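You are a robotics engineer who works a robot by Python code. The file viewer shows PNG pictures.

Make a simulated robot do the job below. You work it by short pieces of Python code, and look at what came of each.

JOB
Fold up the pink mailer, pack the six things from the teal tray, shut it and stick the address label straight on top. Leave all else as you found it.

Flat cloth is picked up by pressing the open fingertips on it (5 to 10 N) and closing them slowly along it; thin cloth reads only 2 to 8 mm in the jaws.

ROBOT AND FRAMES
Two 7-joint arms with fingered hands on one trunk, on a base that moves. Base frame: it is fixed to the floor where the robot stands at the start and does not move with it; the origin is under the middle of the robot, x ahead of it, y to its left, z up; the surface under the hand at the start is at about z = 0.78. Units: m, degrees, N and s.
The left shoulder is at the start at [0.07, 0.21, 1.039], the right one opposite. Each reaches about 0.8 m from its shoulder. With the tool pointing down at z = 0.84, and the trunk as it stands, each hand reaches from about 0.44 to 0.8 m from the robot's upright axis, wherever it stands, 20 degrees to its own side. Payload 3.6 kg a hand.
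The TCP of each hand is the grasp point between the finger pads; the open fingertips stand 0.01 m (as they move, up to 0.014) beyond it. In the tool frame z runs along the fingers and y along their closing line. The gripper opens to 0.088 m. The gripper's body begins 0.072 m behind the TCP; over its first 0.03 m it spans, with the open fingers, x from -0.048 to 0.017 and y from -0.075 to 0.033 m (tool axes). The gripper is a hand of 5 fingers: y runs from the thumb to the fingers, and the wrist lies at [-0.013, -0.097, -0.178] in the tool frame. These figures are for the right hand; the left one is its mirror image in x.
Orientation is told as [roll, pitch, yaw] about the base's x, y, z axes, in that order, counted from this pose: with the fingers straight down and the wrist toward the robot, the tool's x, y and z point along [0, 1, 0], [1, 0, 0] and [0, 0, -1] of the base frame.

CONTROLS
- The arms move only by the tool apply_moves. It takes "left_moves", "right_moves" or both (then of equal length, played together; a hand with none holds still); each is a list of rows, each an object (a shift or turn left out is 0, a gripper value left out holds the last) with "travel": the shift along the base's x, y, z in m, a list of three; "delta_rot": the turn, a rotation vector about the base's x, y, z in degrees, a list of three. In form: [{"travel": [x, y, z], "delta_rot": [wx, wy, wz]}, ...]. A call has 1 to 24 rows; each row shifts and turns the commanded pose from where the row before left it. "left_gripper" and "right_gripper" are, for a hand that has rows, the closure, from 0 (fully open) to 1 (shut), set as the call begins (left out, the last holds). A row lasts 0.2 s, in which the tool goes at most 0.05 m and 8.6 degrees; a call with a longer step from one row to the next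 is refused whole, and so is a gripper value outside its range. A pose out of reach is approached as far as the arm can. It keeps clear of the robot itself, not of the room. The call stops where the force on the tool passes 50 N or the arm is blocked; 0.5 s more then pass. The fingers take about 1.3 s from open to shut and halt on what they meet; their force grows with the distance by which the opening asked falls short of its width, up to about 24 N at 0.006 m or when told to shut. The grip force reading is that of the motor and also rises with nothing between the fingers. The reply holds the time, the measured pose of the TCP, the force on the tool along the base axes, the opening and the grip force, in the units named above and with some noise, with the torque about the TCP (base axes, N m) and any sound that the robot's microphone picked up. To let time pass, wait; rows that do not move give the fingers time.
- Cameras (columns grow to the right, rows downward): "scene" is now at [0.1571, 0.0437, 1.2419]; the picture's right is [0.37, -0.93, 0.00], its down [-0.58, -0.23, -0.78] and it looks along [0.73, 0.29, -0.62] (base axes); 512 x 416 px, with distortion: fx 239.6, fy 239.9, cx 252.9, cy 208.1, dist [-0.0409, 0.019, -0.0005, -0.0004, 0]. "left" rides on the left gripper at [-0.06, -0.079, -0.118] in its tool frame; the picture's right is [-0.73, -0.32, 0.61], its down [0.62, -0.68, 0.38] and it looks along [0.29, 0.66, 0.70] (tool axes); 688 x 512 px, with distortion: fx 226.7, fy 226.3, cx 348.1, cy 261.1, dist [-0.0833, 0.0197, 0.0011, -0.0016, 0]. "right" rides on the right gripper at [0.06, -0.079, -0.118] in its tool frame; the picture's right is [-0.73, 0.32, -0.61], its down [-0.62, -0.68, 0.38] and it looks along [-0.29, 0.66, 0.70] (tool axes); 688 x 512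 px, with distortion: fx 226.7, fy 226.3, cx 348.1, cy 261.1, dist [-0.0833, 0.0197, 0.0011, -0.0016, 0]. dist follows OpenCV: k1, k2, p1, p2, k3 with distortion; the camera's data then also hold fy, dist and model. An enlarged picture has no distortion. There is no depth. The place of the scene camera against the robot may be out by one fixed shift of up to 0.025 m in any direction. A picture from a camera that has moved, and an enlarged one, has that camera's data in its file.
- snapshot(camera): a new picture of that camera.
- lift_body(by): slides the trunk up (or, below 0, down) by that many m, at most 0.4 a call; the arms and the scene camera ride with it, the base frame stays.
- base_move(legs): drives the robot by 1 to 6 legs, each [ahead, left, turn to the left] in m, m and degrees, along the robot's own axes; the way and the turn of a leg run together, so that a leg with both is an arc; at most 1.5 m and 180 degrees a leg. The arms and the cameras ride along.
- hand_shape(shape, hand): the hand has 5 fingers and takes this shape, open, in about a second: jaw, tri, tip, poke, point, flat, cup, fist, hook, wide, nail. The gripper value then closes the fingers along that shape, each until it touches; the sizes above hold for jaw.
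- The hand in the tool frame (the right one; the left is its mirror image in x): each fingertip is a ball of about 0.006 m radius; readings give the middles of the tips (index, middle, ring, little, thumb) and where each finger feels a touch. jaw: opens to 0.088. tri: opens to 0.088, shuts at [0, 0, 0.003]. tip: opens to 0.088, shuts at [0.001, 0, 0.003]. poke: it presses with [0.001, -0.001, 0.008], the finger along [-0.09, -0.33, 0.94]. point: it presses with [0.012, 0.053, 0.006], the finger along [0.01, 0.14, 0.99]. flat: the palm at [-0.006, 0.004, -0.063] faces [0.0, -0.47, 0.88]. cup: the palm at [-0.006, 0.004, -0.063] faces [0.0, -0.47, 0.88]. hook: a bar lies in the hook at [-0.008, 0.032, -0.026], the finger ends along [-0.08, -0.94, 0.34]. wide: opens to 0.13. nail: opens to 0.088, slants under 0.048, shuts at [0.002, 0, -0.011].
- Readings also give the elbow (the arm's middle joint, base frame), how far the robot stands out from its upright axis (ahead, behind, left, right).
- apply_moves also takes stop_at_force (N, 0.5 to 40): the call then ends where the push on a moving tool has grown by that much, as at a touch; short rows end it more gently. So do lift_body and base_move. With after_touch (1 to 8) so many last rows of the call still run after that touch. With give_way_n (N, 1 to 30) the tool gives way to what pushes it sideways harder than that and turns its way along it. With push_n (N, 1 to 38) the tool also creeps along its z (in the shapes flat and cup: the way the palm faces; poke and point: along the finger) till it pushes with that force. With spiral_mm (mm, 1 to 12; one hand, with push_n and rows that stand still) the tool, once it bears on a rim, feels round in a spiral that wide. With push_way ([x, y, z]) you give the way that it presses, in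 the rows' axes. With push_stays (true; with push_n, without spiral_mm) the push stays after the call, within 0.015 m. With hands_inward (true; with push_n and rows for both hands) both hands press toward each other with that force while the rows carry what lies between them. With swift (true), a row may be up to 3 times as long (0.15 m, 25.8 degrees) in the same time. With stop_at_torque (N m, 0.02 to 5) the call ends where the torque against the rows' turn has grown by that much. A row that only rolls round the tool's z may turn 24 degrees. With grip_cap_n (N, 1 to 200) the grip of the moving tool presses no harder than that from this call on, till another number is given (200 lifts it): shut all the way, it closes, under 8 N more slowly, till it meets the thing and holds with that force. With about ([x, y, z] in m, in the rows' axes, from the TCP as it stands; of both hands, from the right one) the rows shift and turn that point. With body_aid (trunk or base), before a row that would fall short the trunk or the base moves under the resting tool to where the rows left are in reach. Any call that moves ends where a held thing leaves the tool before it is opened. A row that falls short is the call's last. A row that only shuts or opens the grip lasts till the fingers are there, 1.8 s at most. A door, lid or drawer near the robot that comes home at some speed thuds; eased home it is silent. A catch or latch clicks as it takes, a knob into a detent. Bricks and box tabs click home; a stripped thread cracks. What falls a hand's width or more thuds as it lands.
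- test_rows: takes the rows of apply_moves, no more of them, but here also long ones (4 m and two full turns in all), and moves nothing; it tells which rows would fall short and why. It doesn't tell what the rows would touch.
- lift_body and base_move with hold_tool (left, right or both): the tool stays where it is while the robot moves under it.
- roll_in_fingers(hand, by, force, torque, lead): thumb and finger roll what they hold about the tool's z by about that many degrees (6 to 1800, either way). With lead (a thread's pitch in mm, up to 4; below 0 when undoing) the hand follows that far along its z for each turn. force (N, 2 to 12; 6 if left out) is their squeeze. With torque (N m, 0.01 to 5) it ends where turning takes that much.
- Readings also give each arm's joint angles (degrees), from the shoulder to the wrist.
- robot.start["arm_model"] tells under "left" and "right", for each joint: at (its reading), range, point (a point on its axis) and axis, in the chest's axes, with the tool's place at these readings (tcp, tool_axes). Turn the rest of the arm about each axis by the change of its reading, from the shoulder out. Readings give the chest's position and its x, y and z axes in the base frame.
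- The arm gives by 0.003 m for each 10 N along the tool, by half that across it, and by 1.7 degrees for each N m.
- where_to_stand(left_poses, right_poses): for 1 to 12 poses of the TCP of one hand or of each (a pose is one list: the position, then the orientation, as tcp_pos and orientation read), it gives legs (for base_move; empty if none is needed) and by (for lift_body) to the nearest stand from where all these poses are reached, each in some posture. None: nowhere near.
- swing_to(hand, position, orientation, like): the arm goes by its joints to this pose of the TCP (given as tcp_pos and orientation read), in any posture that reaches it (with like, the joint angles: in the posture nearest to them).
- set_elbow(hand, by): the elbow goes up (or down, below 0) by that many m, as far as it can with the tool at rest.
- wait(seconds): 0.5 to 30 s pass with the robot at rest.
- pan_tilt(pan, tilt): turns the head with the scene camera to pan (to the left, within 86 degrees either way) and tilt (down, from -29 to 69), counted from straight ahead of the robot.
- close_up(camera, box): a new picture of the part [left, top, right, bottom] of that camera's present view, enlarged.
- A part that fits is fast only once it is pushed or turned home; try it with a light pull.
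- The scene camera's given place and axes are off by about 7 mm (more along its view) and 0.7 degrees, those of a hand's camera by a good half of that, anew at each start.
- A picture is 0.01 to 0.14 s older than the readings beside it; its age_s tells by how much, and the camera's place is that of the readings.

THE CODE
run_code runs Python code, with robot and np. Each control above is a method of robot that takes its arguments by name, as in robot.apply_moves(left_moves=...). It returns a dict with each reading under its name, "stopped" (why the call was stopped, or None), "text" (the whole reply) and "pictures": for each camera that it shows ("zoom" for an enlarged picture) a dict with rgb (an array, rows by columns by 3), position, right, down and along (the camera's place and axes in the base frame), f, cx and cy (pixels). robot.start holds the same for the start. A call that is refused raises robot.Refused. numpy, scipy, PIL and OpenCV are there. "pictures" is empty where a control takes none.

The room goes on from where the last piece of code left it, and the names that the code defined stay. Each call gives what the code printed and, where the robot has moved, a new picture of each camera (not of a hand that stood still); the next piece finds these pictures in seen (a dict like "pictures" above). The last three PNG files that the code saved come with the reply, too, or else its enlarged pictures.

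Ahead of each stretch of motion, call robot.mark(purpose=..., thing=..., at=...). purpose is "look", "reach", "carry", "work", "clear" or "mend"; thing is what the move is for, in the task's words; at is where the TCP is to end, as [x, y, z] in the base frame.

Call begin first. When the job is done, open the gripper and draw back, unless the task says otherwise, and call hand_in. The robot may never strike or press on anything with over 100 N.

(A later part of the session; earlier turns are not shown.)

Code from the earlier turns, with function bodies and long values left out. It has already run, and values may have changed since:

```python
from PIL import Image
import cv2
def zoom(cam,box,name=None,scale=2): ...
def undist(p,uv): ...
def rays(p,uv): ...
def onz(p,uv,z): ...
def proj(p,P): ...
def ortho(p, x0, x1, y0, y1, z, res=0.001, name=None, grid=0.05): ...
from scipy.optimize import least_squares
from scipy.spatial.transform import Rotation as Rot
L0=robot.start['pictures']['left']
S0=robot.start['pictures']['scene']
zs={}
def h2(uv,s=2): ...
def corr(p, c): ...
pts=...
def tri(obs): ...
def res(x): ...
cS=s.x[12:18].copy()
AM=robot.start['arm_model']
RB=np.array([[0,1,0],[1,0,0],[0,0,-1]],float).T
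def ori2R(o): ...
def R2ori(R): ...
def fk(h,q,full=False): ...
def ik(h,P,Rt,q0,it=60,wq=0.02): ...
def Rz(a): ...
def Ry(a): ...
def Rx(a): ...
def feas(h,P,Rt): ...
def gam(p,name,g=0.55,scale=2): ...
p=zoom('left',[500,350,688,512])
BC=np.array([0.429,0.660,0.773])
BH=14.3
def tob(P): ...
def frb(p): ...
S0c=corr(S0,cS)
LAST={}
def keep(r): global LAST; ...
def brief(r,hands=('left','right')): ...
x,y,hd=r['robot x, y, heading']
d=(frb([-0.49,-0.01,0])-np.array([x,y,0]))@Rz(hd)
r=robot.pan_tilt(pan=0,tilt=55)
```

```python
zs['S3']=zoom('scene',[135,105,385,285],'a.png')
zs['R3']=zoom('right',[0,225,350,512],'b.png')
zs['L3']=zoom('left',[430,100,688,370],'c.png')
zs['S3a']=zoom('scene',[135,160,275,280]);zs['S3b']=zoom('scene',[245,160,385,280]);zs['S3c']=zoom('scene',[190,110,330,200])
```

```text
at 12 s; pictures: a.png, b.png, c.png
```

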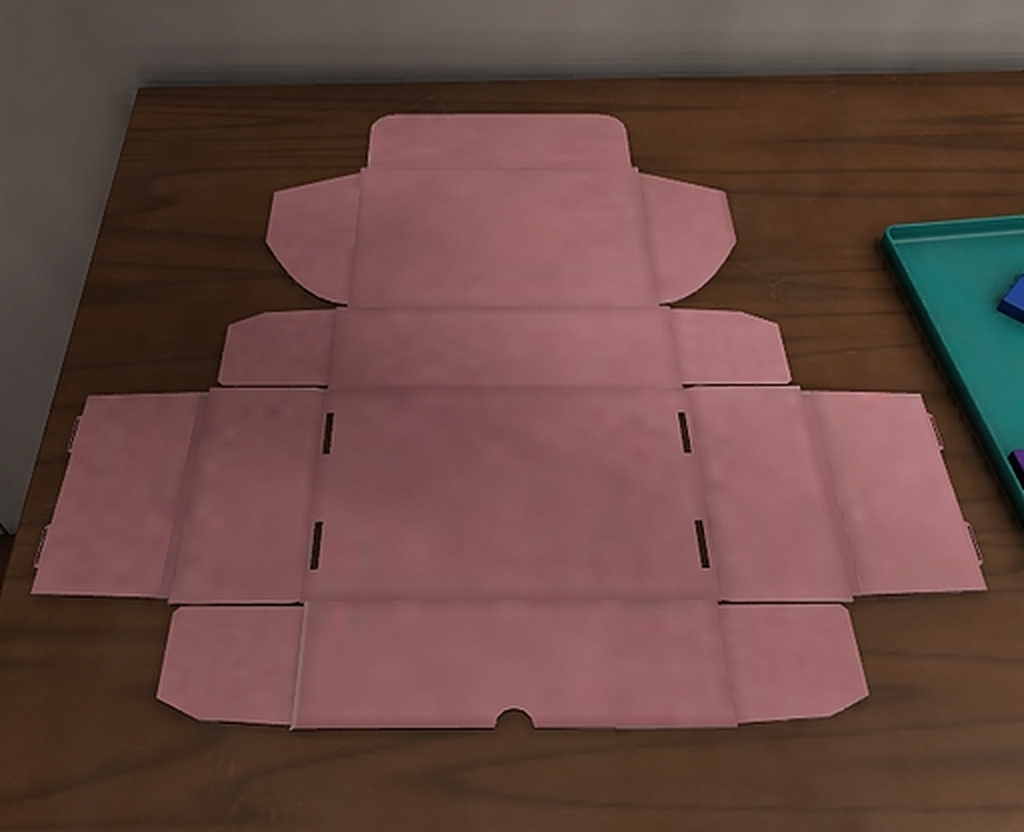

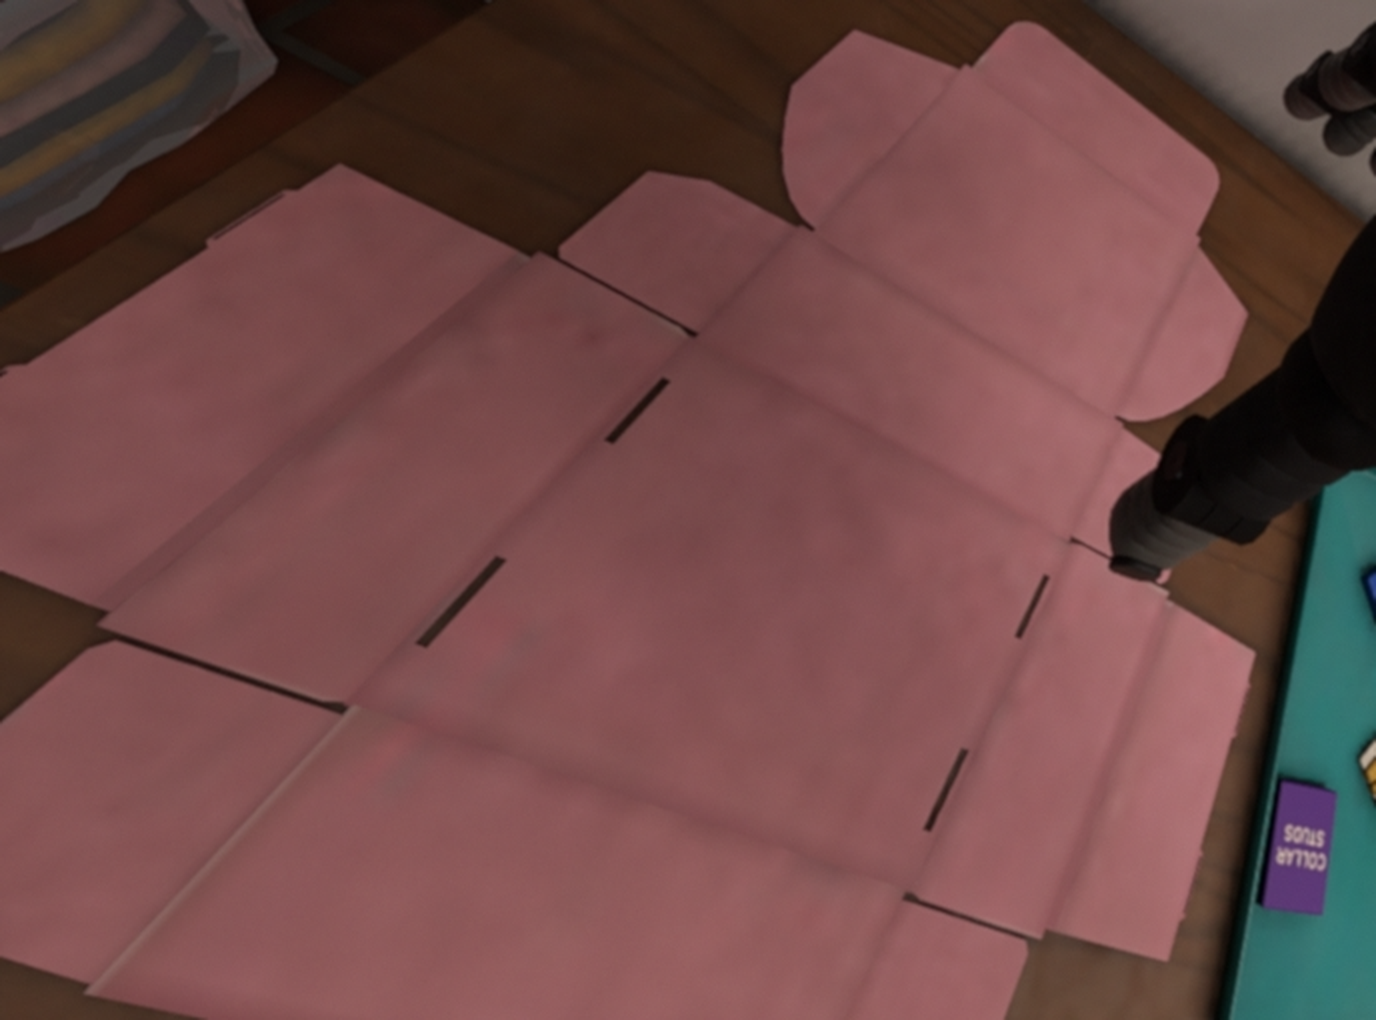

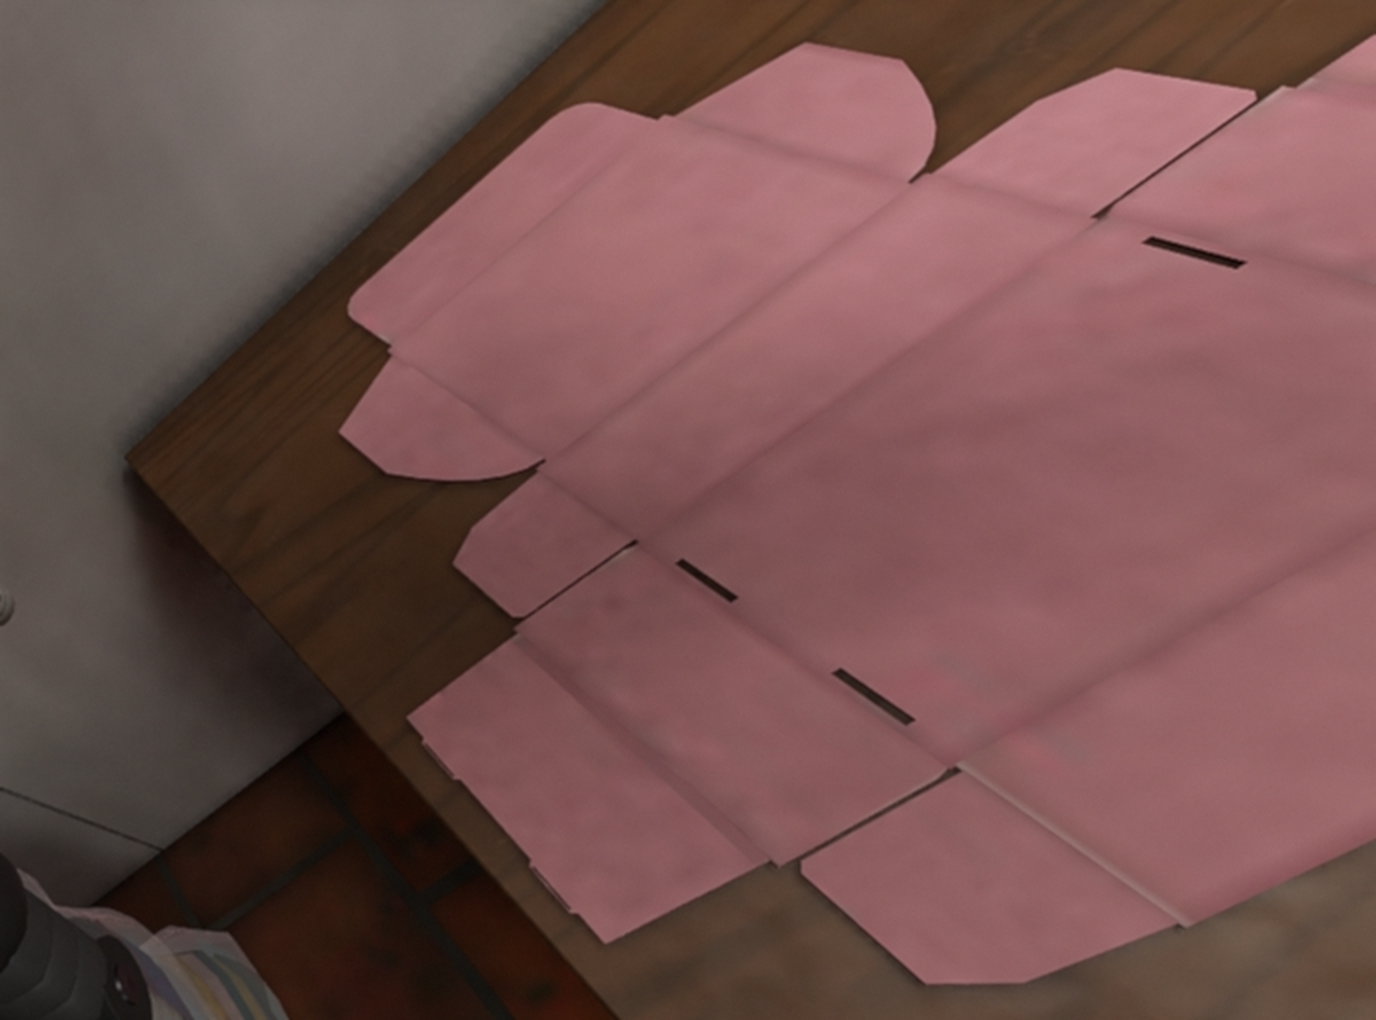

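```python
mp={'LIB':dict(S3=(87,395),R3=(340,164),L3=(407,717)),'LIF':dict(S3=(31,593),L3=(606,943)),
'RIB':dict(S3=(920,394),R3=(1256,652),L1=(262,727),S2=(223,210)),'RIF':dict(S3=(987,590),R3=(1168,961),S2=(69,382)),
'LFT':dict(S3=(273,191),R3=(856,30),L3=(339,432)),'RFT':dict(S3=(725,192),R3=(1247,314),L3=(806,42)),
'LBE':dict(S3=(228,325),R3=(651,171),L3=(453,563)),'RBE':dict(S3=(778,323),L3=(1117,68),L1=(36,785),S2=(136,88)),
'LFE':dict(S3=(157,697),L3=(926,983)),'sLB':dict(S3=(328.5,433),R3=(637.5,410.5),L3=(707,580)),'sLF':dict(S3=(317,545.5),R3=(461,602),L3=(873,696)),
'sRB':dict(S3=(685,432),R3=(1033,606),L3=(1194,252)),'sRF':dict(S3=(702,544),R3=(946.5,790)),'FWL':dict(S3=(291,729),R3=(85,993),L3=(1187,927))}
pts.pop('m1',None);pts.pop('m2',None)
allp={**pts,**mp};names=list(allp);views=['L1','R1','S2','S3','R3','L3']
hdg={'S2':-0.2,'S3':14.0}
def camfix(p,kind,cal,hd=14.0):
    q=corr(p,cal[kind])
    if kind=='S': q['position']=q['position']+Rz(hd)@cal['Sshift']
    return q
def unpack(x): return {'L':x[0:6],'R':x[6:12],'S':x[12:18],'Sshift':x[18:21]}
def res(x):
    cal=unpack(x);zt=x[21];nz=x[22:22+36].reshape(6,6);P=x[58:].reshape(-1,3);out=[]
    cams={c:corr(camfix(zs[c],c[0],cal,hdg.get(c,0)),nz[i]) for i,c in enumerate(views)}
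    for i,k in enumerate(names):
        for c,uv in allp[k].items(): out+=list((proj(cams[c],P[i])[0]-h2(uv))/0.5)
        if k in mp: out.append((P[i,2]-zt)/0.0006)
    out+=list(x[0:3]/0.0025)+list(x[3:6]/0.004)+list(x[6:9]/0.0025)+list(x[9:12]/0.004)+list(x[12:15]/0.005)+list(x[15:18]/0.007)+list(x[18:21]/0.012)
    out+=list((nz/np.array([.0007]*3+[.0012]*3)).ravel())
    return out
x0=np.r_[np.zeros(21),0.773,np.zeros(36),np.array([onz(zs[list(allp[k])[0]],h2(list(allp[k].values())[0]),0.775)[0] for k in names]).ravel()]
s=least_squares(res,x0);CAL=unpack(s.x);print({k:v.round(4) for k,v in CAL.items()},s.x[21],s.cost)
cov=np.linalg.inv(s.jac.T@s.jac);print('sd z',np.sqrt(cov[21,21]))
PP=dict(zip(names,s.x[58:].reshape(-1,3)))
c=(PP['sLB']+PP['sLF']+PP['sRB']+PP['sRF'])/4;d=PP['LIB']+PP['LIF']-PP['RIB']-PP['RIF']
BC=np.array([c[0],c[1],s.x[21]]);BH=np.degrees(np.arctan2(-d[0],d[1]));print(BC,BH)
for k in names:print(k,(tob(PP[k])*1000).round(1))
def orthob(p,u0,u1,v0,v1,w=0,res=0.0005,name=None,grid=0.02):
    us=np.arange(u1,u0,-res); vs=np.arange(v1,v0,-res)
    U,V=np.meshgrid(us,vs,indexing='ij')
    P=frb(np.stack([U.ravel(),V.ravel(),np.full(U.size,w)],1))
    uv=proj(p,P).astype(np.float32)
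    im=np.ascontiguousarray(cv2.remap(p['rgb'],uv[:,0].reshape(U.shape),uv[:,1].reshape(U.shape),cv2.INTER_CUBIC))
    for g in np.arange(np.ceil(u0/grid)*grid,u1,grid):
        i=int(round((u1-g)/res)); cv2.line(im,(0,i),(8,i),(255,255,0),1); cv2.putText(im,'%d'%round(g*1000),(10,i+4),0,0.35,(255,255,0),1)
    for g in np.arange(np.ceil(v0/grid)*grid,v1,grid):
        j=int(round((v1-g)/res)); cv2.line(im,(j,0),(j,8),(255,255,0),1); cv2.putText(im,'%d'%round(g*1000),(j-12,20),0,0.35,(255,255,0),1)
    if name: Image.fromarray(im).save(name)
    return im
orthob(camfix(zs['S3'],'S',CAL),-0.2,0.45,-0.35,0.35,name='a.png');
orthob(camfix(zs['S3b'],'S',CAL),-0.18,0.18,-0.32,0.02,res=0.00033333,name='b.png');
```

```text
{'L': array([-0.0007, -0.0021, -0.0031,  0.0061,  0.0044, -0.0053]), 'R': array([-0.0023,  0.    ,  0.0019, -0.0021, -0.0013, -0.0007]), 'S': array([-0.006 ,  0.0025, -0.0007, -0.0019, -0.003 , -0.0115]), 'Sshift': array([ 0.0018,  0.0077, -0.015 ])} 0.7794174902534308 31.995591110051237
sd z 0.002075597512617722
[0.42661455 0.64854464 0.77941749] 15.10073605544152
y1 [  82.7 -424.8    9. ]
y2 [  46.9 -396.1    8. ]
y3 [  -1.9 -458.7    6.3]
y4 [  34.5 -487.1    7.1]
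r1 [ 204.2 -480.2    9.3]
r2 [ 200.  -525.2    8.5]
r3 [ 121.6 -517.2    7.9]
r4 [ 125.3 -471.6    8.2]
o [ -42.8 -504.2   14.1]
st [  10.3 -630.1    1.2]
LIB [7.640e+01 2.871e+02 2.000e-01]
LIF [-75.5 286.5   0. ]
RIB [ 7.630e+01 -2.868e+02 -2.000e-01]
RIF [ -75.3 -286.8   -0. ]
LFT [2.898e+02 1.836e+02 1.000e-01]
RFT [ 288.5 -183.3    0. ]
LBE [142.9 199.7  -0.2]
RBE [ 1.419e+02 -1.995e+02  1.000e-01]
LFE [-1.411e+02  1.995e+02  1.000e-01]
sLB [ 43.2 119.4   0.2]
sLF [-4.340e+01  1.194e+02  1.000e-01]
sRB [  43.6 -119.4   -0.2]
sRF [-4.340e+01 -1.194e+02  1.000e-01]
FWL [-159.2  122.8   -0.2]
at 12 s; pictures: a.png, b.png
```

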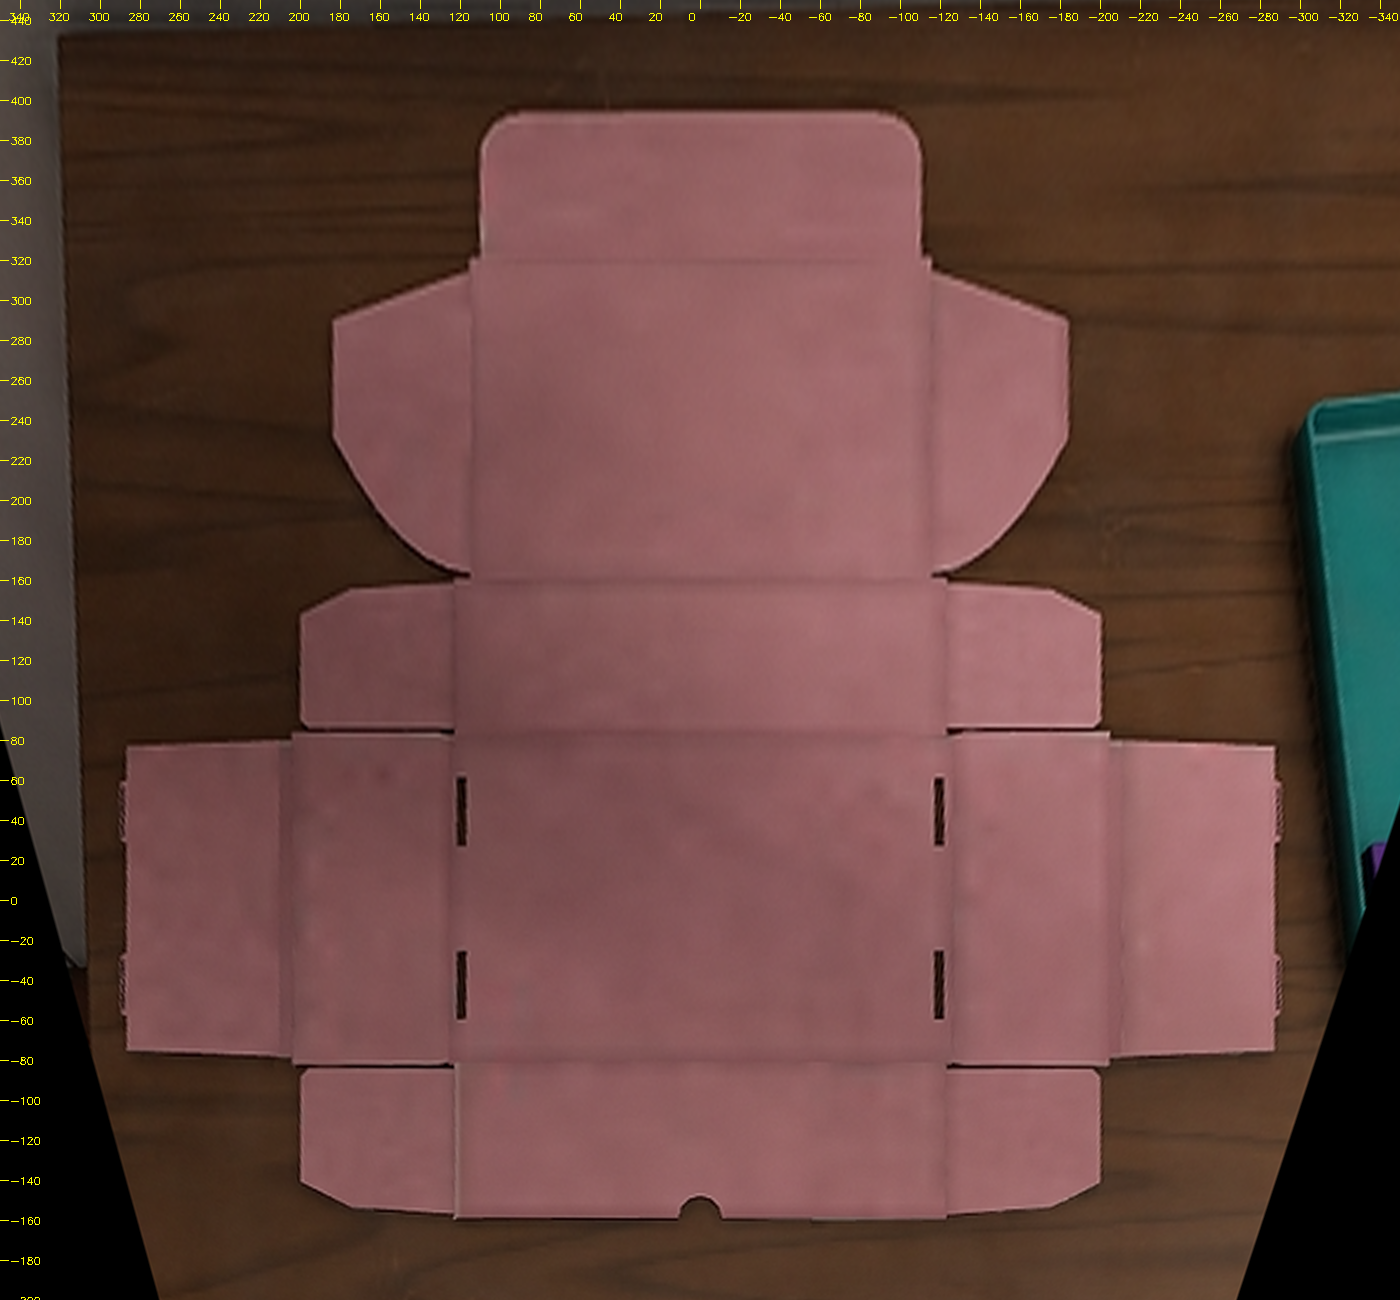

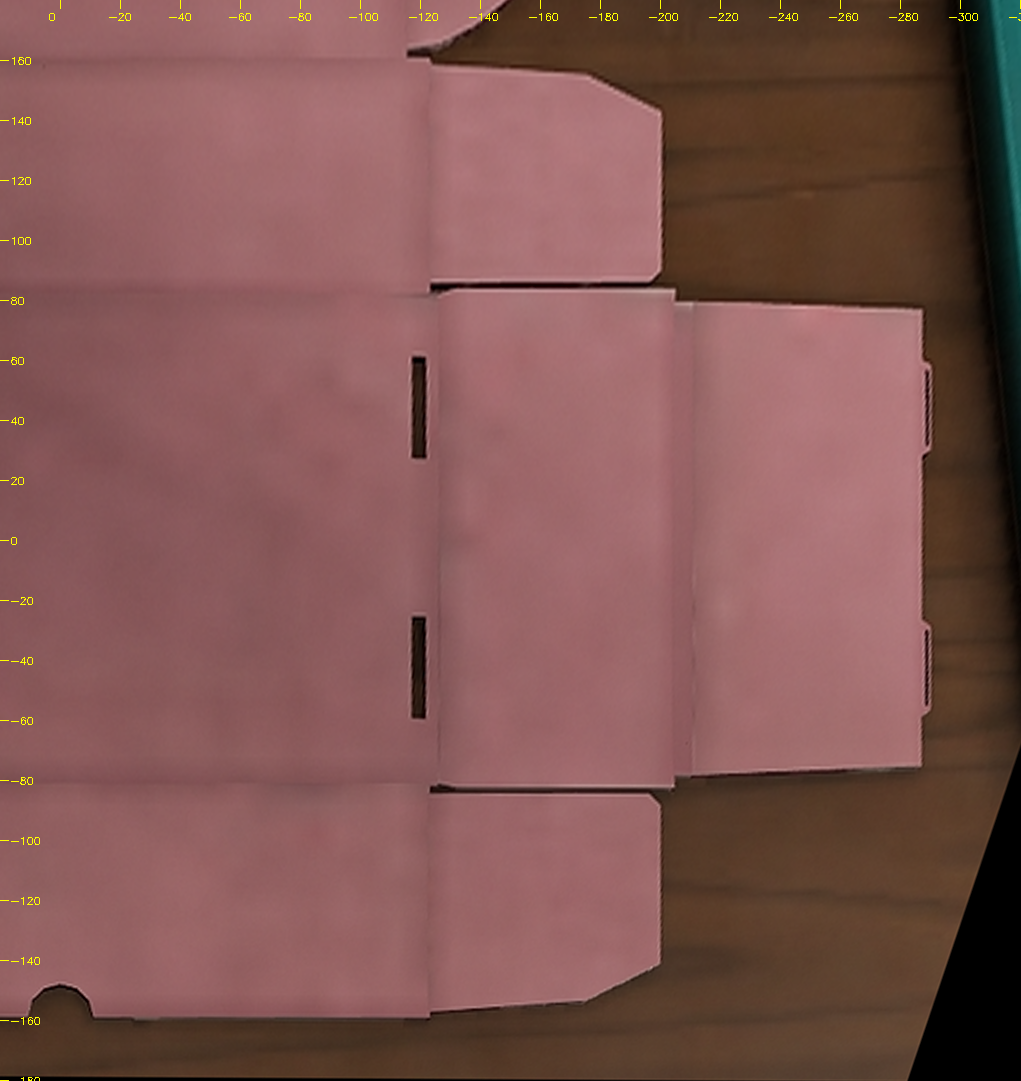

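```python
from scipy.spatial.transform import Slerp
def RW(Rb): return Rz(BH)@Rb      # box axes -> base axes
def TR(yaw=0,pitch=0,roll=0):      # tool axes in the box frame; pitch>0: fingers lean toward tool +y
    return Rz(yaw)@Ry(-pitch)@Rx(roll)@RB
def cur(h,r=None):
    r=r or LAST
    return tob(r[h+'_tcp_pos']),Rz(-BH)@ori2R(r[h+'_orientation'])
def dense(start,wps,step,ang):
    # wps: (pos,R[,speed factor]); returns dense samples with time
    Ps=[np.array(start[0],float)];Rs=[start[1]];T=[0.]
    for w in wps:
        P=np.array(w[0],float) if w[0] is not None else Ps[-1];R=w[1] if w[1] is not None else Rs[-1];f=w[2] if len(w)>2 else 1
        a=np.degrees(np.linalg.norm(Rot.from_matrix(R@Rs[-1].T).as_rotvec()))
        T.append(T[-1]+max(np.linalg.norm(P-Ps[-1])/(step*f),a/(ang*min(1,f*2)),1e-3));Ps.append(P);Rs.append(R)
    return np.array(T),np.array(Ps),Rot.from_matrix(np.array(Rs))
def sample(dn,n):
    T,Ps,Rs=dn;ts=np.linspace(0,T[-1],n+1);ts[-1]=T[-1]
    return np.stack([np.interp(ts,T,Ps[:,i]) for i in range(3)],1),Slerp(T,Rs)(ts).as_matrix()
def torows(P,R):
    return [dict(travel=(Rz(BH)@(P[i+1]-P[i])).tolist(),delta_rot=(Rz(BH)@np.degrees(Rot.from_matrix(R[i+1]@R[i].T).as_rotvec())).tolist()) for i in range(len(P)-1)]
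def mkrows(L=None,R=None,step=0.04,ang=7.5,n=None,start=None):
    dn={h:dense((start or {}).get(h) or cur(h),w,step,ang) for h,w in (('left',L),('right',R)) if w}
    n=n or max(1,int(np.ceil(max(d[0][-1] for d in dn.values())-1e-6)))
    return {h+'_moves':torows(*sample(d,n)) for h,d in dn.items()},n
def test(L=None,R=None,start=None,**k):
    rows={}
    for h,w in (('left',L),('right',R)):
        if w:
            T,Ps,Rs=dense(cur(h),w,1,100);rows[h+'_moves']=torows(Ps,Rs.as_matrix())
    m=max(len(v) for v in rows.values())
    for v in rows.values(): v+= [dict(travel=[0,0,0],delta_rot=[0,0,0])]*(m-len(v))
    print(robot.test_rows(**rows)['text'])
def go(L=None,R=None,step=0.04,ang=7.5,n=None,start=None,quiet=False,tail=0,**kw):
    rows,n=mkrows(L,R,step,ang,n,start)
    for v in rows.values(): v+=[dict(travel=[0,0,0],delta_rot=[0,0,0])]*tail
    n+=tail
    k=int(np.ceil(n/24));sz=int(np.ceil(n/k))
    for i in range(0,n,sz):
        r=keep(robot.apply_moves(**{a:b[i:i+sz] for a,b in rows.items()},**kw))
        if r['stopped']:break
    if not quiet: brief(r,[h for h,w in (('left',L),('right',R)) if w])
    return r
def mark(purpose,thing,p): robot.mark(purpose=purpose,thing=thing,at=[round(float(x),4) for x in frb(p)])
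def mm(*a): return np.array(a,float)/1000
for yl in [-60,-75,-90]:
    test(L=[(mm(-20,120,150),TR(yl)),(mm(-10,55,10),TR(yl))])
for pt in [0,20,35]:
    test(R=[(mm(-130,-60,120),TR(10,pt)),(mm(-160,-60,0),TR(10,pt)),(mm(-30,-60,70),TR(10,pt))])
```

```text
left hand would fall short: row 2 (row 2: joint 1, 2 at its end (1 is at the shoulder); short by 0.072 m and 0.0 degrees; another posture of the arm reaches the last pose; with body_aid the robot looks for a place from which the rows are in reach)
left fingertips at the last pose, as now bent (base frame): [[0.432, 0.659, 0.788], [0.443, 0.668, 0.787], [0.453, 0.678, 0.79], [0.46, 0.688, 0.806], [0.366, 0.732, 0.789]]
left hand would fall short: row 2 (row 2: joint 1, 2 at its end (1 is at the shoulder); short by 0.077 m and 0.0 degrees; another posture of the arm reaches the last pose; with body_aid the robot looks for a place from which the rows are in reach)
left fingertips at the last pose, as now bent (base frame): [[0.421, 0.652, 0.788], [0.434, 0.658, 0.787], [0.446, 0.665, 0.79], [0.456, 0.673, 0.806], [0.376, 0.74, 0.789]]
left hand would fall short: row 2 (row 2: joint 1, 2 at its end (1 is at the shoulder); short by 0.09 m and 0.0 degrees; another posture of the arm reaches the last pose; with body_aid the robot looks for a place from which the rows are in reach)
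left fingertips at the last pose, as now bent (base frame): [[0.409, 0.648, 0.788], [0.423, 0.651, 0.787], [0.436, 0.655, 0.79], [0.448, 0.66, 0.806], [0.388, 0.745, 0.789]]
right hand would fall short: row 1 (row 1: joint 4 at its end (1 is at the shoulder); short by 0.009 m and 0.0 degrees; another posture of the arm reaches the last pose; with body_aid the robot looks for a place from which the rows are in reach)
right fingertips at the last pose, as now bent (base frame): [[0.453, 0.606, 0.848], [0.46, 0.594, 0.847], [0.466, 0.581, 0.85], [0.47, 0.569, 0.866], [0.366, 0.56, 0.849]]
right hand would fall short: row 1, 2, 3 (row 1: joint 4 at its end (1 is at the shoulder); short by 0.083 m and 6.0 degrees; another posture of the arm reaches the last pose; with body_aid the robot looks for a place from which the rows are in reach)
right fingertips at the last pose, as now bent (base frame): [[0.451, 0.605, 0.865], [0.458, 0.593, 0.864], [0.463, 0.58, 0.867], [0.462, 0.565, 0.882], [0.369, 0.561, 0.832]]
right hand would fall short: row 1, 2, 3 (row 1: joint 4 at its end (1 is at the shoulder); short by 0.112 m and 11.0 degrees; another posture of the arm reaches the last pose; with body_aid the robot looks for a place from which the rows are in reach)
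right fingertips at the last pose, as now bent (base frame): [[0.446, 0.603, 0.877], [0.454, 0.591, 0.876], [0.458, 0.578, 0.879], [0.454, 0.561, 0.891], [0.375, 0.564, 0.82]]
at 12 s; pictures: scene
```

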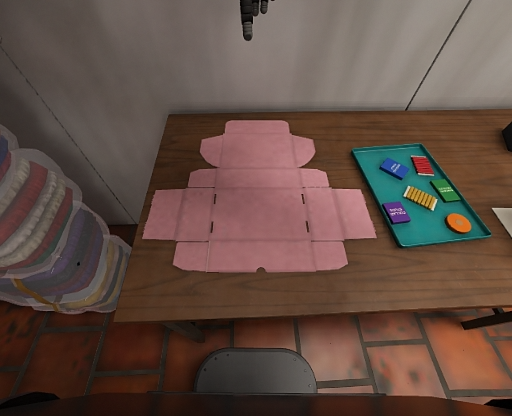

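```python
def chest(r=None):
    r=r or LAST
    return np.array(r['chest position']),np.array(r['chest axes']).T
def b2c(P,R,ch=None):
    c,C=ch or chest(); return C.T@(frb(P)-c),C.T@RW(R)
def c2b(p,ch=None):
    c,C=ch or chest(); return tob(np.array(p)@C.T+c)
def margin(h,q):
    rg=np.array(AM[h]['range']);return np.minimum(q-rg[:,0],rg[:,1]-q)
def qcost(h,q):
    m=margin(h,q); return float(np.sum(np.exp(-m/15)))+((q[1]-35)/120)**2+((q[0]-20)/150)**2
def nullopt(h,P,R,q,it=25):
    for k in range(it):
        p,Rr,pp,ax=fk(h,q,True);J=np.vstack([np.cross(ax,p-pp).T,0.3*ax.T]);nv=np.linalg.svd(J)[2][-1]
        c0=qcost(h,q);best=None
        for sg in (6,-6):
            q2,ep,er=ik(h,P,R,q+sg*nv,it=8)
            if ep<0.001 and er<0.5 and qcost(h,q2)<c0-1e-4: best=q2;c0=qcost(h,q2)
        if best is None:break
        q=best
    return q
rng=np.random.default_rng(0)
def sols(h,P,R,ns=14,ch=None,show=True):
    p,Rc=b2c(P,R,ch);out=[]
    for k in range(ns):
        s_=np.array([20,40,0,90,0,0,0])+rng.uniform(-1,1,7)*np.array([40,30,50,25,140,60,150])
        q,ep,er=ik(h,p,Rc,s_,it=50)
        if ep<0.001 and er<0.5:
            q=nullopt(h,p,Rc,q)
            if not any(np.abs(q-o).max()<25 for o in out): out.append(q)
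    out.sort(key=lambda q:qcost(h,q))
    if show:
        for q in out[:3]: print('   ',h,q.round(0),'min margin',margin(h,q).min().round(0),'elbow',(c2b(fk(h,q,True)[2][3],ch)*1000).round(0))
        if not out: print('   none')
    return out
for P,R,nm in [(mm(-160,-100,0),TR(25,10),'front'),(mm(-40,-100,70),TR(25,10),'frontend'),(mm(0,-290,0),TR(80,10),'rflap'),(mm(0,-120,40),TR(90,0),'rwall'),(mm(150,-160,0),TR(0,0),'rear0'),(mm(120,-200,0),TR(70,10),'rear70'),(mm(50,-400,10),TR(0,0),'tray'),(mm(0,0,10),TR(0,0),'mid')]:
    print(nm);sols('right',P,R)
for P,R,nm in [(mm(-10,55,10),TR(-75),'hold75'),(mm(-10,55,10),TR(-90),'hold90')]:
    print(nm);sols('left',P,R)
```

```text
front
    right [  8.  53. -58. 140.  -3. -62.  52.] min margin 4.0 elbow [-387. -433.  159.]
frontend
    right [ 54.  53. -79. 130.  24. -60.  59.] min margin 14.0 elbow [-260. -435.  245.]
    right [  51.   53.  -75.  130. -156.   61. -124.] min margin 8.0 elbow [-264. -434.  235.]
rflap
    right [ 60.  60. -83.  75. -48.  57.  89.] min margin 24.0 elbow [-275. -458.  274.]
    right [ 50.  59. -67.  75. 124. -61. -87.] min margin 20.0 elbow [-284. -454.  252.]
rwall
    right [ 72.  45. -90.  91. 108. -53. -57.] min margin 28.0 elbow [-203. -403.  286.]
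    right [ 75.  45. -95.  91. -69.  51. 122.] min margin 30.0 elbow [-199. -403.  298.]
rear0
    right [ 67.  32. -86.  74.  42. -52.  57.] min margin 29.0 elbow [-173. -343.  253.]
    right [ 36. -20.  21.  74. 161.  67. 164.] min margin 3.0 elbow [-230. -111.  139.]
rear70
    right [ 67.  36. -85.  51. -49.  52.  99.] min margin 29.0 elbow [-184. -364.  257.]
    right [ 59.  35. -68.  51. 115. -57. -76.] min margin 24.0 elbow [-192. -359.  233.]
    right [ 87.  -6. 136.  51. 105.  76.  52.] min margin 5.0 elbow [-119. -197.  321.]
tray
    right [ 35.  64. -48.  90.  54. -46.  24.] min margin 35.0 elbow [-327. -472.  247.]
    right [  61.   69.  -84.   90. -122.   36. -146.] min margin 26.0 elbow [-310. -481.  296.]
    right [  95.   -7.  129.   90.  -50.  -54. -109.] min margin 16.0 elbow [-117. -192.  367.]
mid
    right [  86.   16. -118.  104.   38.  -69.  107.] min margin 12.0 elbow [-126. -269.  325.]
    right [  88.   15. -120.  104. -141.   67.  -71.] min margin 14.0 elbow [-124. -265.  334.]
hold75
    left [ 62.  40. -84.  99.  79. -46. -20.] min margin 35.0 elbow [-188.  388.  242.]
    left [  50.   37.  -67.   99. -107.   56.  157.] min margin 15.0 elbow [-207.  379.  200.]
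hold90
    left [ 65.  37. -86.  92.  95. -50. -44.] min margin 31.0 elbow [-175.  376.  252.]
    left [ 69.  37. -92.  92. -81.  46. 135.] min margin 35.0 elbow [-169.  376.  267.]
at 12 s; pictures: none, as the robot has not moved
```

```python
def swing(h,P,R,like=None):
    kw=dict(hand=h,position=frb(P).tolist(),orientation=R2ori(RW(R)).tolist())
    if like is not None: kw['like']=[float(x) for x in like]
    r=robot.swing_to(**kw);brief(r,[h]);return r
mark("reach","pink mailer (floor panel, to hold it down)",mm(-10,60,70))
r=robot.lift_body(by=0.07);brief(r)
sl=sols('left',mm(-10,60,70),TR(-85)); sr=sols('right',mm(-150,-95,60),TR(20,8))
ql=[q for q in sl if q[5]<0][0];qr=[q for q in sr if q[5]<0][0]
mark("reach","pink mailer (front wall edge)",mm(-150,-95,60))
r=robot.hand_shape(shape='nail',hand='right');keep(r)
swing('right',mm(-150,-95,60),TR(20,8),qr)
mark("reach","pink mailer (floor panel, to hold it down)",mm(-10,60,70))
swing('left',mm(-10,60,70),TR(-85),ql)
print(LAST['right_fingertips'])
```

```text
t 13.4 stopped: None base [-0.0508, 0.529, 14.0]
  left uvw [-45.6 347.4 468.5] ori [0.0, 0.2, 14.1] F [1.  0.  0.2] open 0.0877 grip 0.2 q [4.4, 114.8, 22.2, 113.8, 104.6, -70.5, 32.9]
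  right uvw [ 79.1  21.5 462.2] ori [-0.1, 0.2, 13.9] F [-0.1  0.4  0.4] open 0.0875 grip 0.0 q [123.4, 11.5, -98.0, 77.9, -91.7, 80.8, -113.3]
    left [ 63.  39. -86.  94.  90. -47. -38.] min margin 34.0 elbow [-181.  382.  315.]
    left [ 65.  39. -88.  94. -89.  46. 142.] min margin 30.0 elbow [-178.  383.  321.]
    right [  3.  46. -52. 138.  -3. -67.  49.] min margin 6.0 elbow [-397. -405.  201.]
t 18.3 stopped: None base [-0.0508, 0.529, 14.0]
  right uvw [-149.3  -94.7   60.1] ori [0.2, -7.9, 35.0] F [-0.1  0.2 -0.5] open 0.0881 grip 0.2 q [1.3, 44.3, -49.9, 137.7, -3.0, -67.4, 46.6]
t 22.1 stopped: None base [-0.0508, 0.529, 14.0]
  left uvw [-10.9  60.9  69.7] ori [-0.3, -0.2, -69.7] F [-0.2 -1.  -0.7] open 0.0877 grip 0.0 q [64.1, 39.0, -87.3, 93.9, 91.3, -46.3, -38.0]
[[0.0001, 0.0487, 0.0013], [-0.007, -0.0035, -0.0395], [-0.0211, -0.0062, -0.0465], [-0.0309, -0.0066, -0.0525], [0.0003, -0.0491, 0.0012]]
at 22 s; pictures: scene, right, left
```

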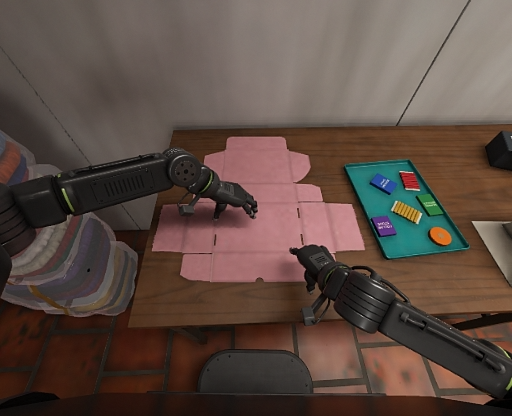

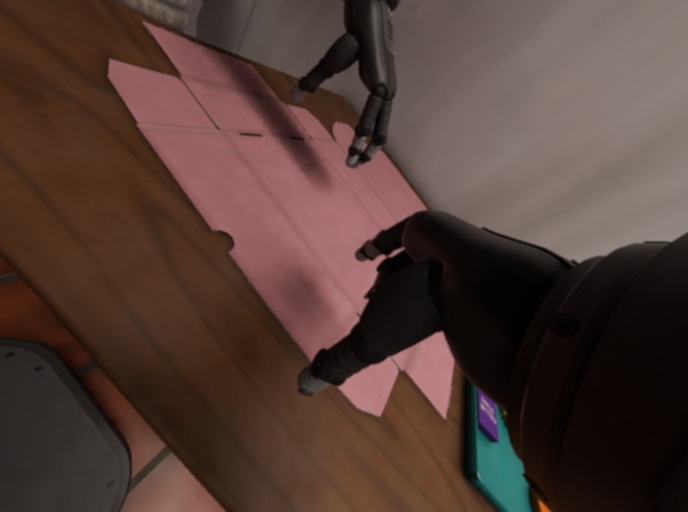

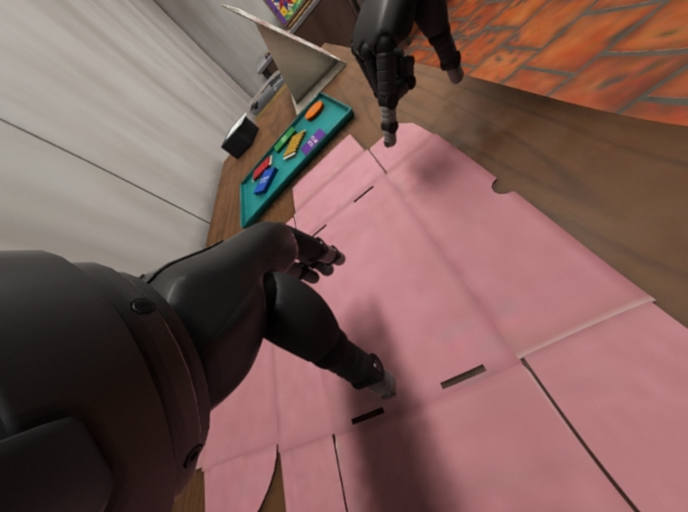

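```python
def tips(h,r=None):
    r=r or LAST;P,R=cur(h,r);return P+np.array(r[h+'_fingertips'])@R.T
r=go(L=[(mm(-10,50,20),TR(-85))],R=[(mm(-160,-95,35),TR(20,8))],right_gripper=0.62,n=5)
r=go(L=[(mm(-10,50,-2),TR(-85))],step=0.003,stop_at_force=3)
print(r['text'])
print((tips('left')*1000).round(1));print((tips('right')*1000).round(1))
zl=zoom('left',[320,0,500,150],'a.png')
zr=zoom('right',[290,200,450,400],'b.png')
```

```text
t 23.8 stopped: None base [-0.0508, 0.529, 14.0]
  left uvw [-10.7  50.5  21.1] ori [0.0, 0.2, -70.0] F [-0.1 -0.6  0. ] open 0.0877 grip 0.1 q [59.4, 34.5, -88.0, 86.8, 89.7, -43.0, -42.3]
  right uvw [-159.4  -95.6   35.5] ori [0.2, -7.9, 35.0] F [0.5 0.4 0.5] open 0.0309 grip 0.1 q [-2.2, 44.3, -50.8, 134.8, -7.5, -63.0, 48.1]
    left joints allow a turn about the tool's z of : [90.0, -90.0]
    right joints allow a turn about the tool's z of : [60.0, -280.0]
t 25.3 stopped: stopped in row 5 (left hand): the force on the tool changed by as much as was asked; the commanded pose now lies on the row's line, as far along as the tool got base [-0.0508, 0.529, 14.0]
  left uvw [-9.6 49.7 12.7] ori [0.1, 0.1, -70.3] F [ 0.5 -0.3  0.9] open 0.0874 grip 0.0 q [58.4, 34.0, -87.7, 85.5, 90.0, -42.6, -43.7]
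    left_touch : [None, [0.0063, 0.0523, 0.0098], None, None, None]
    left joints allow a turn about the tool's z of : [90.0, -90.0]
    stopped in row 5 (left hand) : the force on the tool changed by as much as was asked; the commanded pose now lies on the row's line, as far along as the tool got
time_s: 25.3
left_tcp_pos: [0.4044, 0.694, 0.7921]
left_orientation: [0.1, 0.1, -70.3]
left_wrist_force: [0.6, -0.2, 0.9]
left_moment: [-0.03, -0.01, 0.0]
left_opening: 0.0874
left_finger_force: 0.0
left_shape: jaw
left_fingertips: [[-0.0044, 0.0497, 0.0022], [0.0089, 0.0505, 0.0021], [0.023, 0.0504, -0.0001], [0.0361, 0.0484, -0.0168], [-0.0004, -0.0503, 0.0006]]
left_touch: [-, [0.0063, 0.0523, 0.0098], -, -, -]
left_joint angles: [58.4, 34.0, -87.7, 85.5, 90.0, -42.6, -43.7]
left_elbow: [0.158, 0.9484, 1.0697]
right_tcp_pos: [0.298, 0.5148, 0.8148]
right_orientation: [0.2, -7.9, 35.0]
right_wrist_force: [0.0, -0.3, -0.5]
right_moment: [-0.03, 0.0, 0.02]
right_opening: 0.0332
right_finger_force: 0.1
right_shape: nail
right_fingertips: [[0.0004, 0.0234, -0.0101], [-0.0065, -0.0028, -0.0401], [-0.0214, -0.006, -0.0465], [-0.0309, -0.0066, -0.0525], [0.0016, -0.0225, -0.0105]]
right_joint angles: [-2.2, 44.3, -50.8, 134.8, -7.5, -63.0, 48.1]
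right_elbow: [0.125, 0.154, 0.9744]
left joints allow a turn about the tool's z of: [90.0, -90.0]
trunk travel left (down, up): [-0.746, 0.194]
robot x, y, heading: [-0.0508, 0.529, 14.0]
stands out: [0.538, 0.267, 0.424, 0.483]
chest position: [-0.0471, 0.5304, 1.2094]
chest axes: [[0.9706, 0.2408, -0.0022], [-0.2408, 0.9706, 0.0002], [0.0022, 0.0003, 1.0]]
head pan, tilt: [0.1, 54.9]
stopped in row 5 (left hand): the force on the tool changed by as much as was asked; the commanded pose now lies on the row's line, as far along as the tool got
[[-10.   -0.2  10.4]
 [  3.3   0.1  10.5]
 [ 17.4   1.3  12.7]
 [ 30.2   4.3  29.5]
 [-14.   99.8  12.2]]
[[-138.7  -87.9   48.6]
 [-164.5 -104.7   74.7]
 [-163.3 -120.1   80.5]
 [-161.4 -129.5   86.4]
 [-181.9 -102.2   42.7]]
at 25 s; pictures: scene, right, left, a.png, b.png
```

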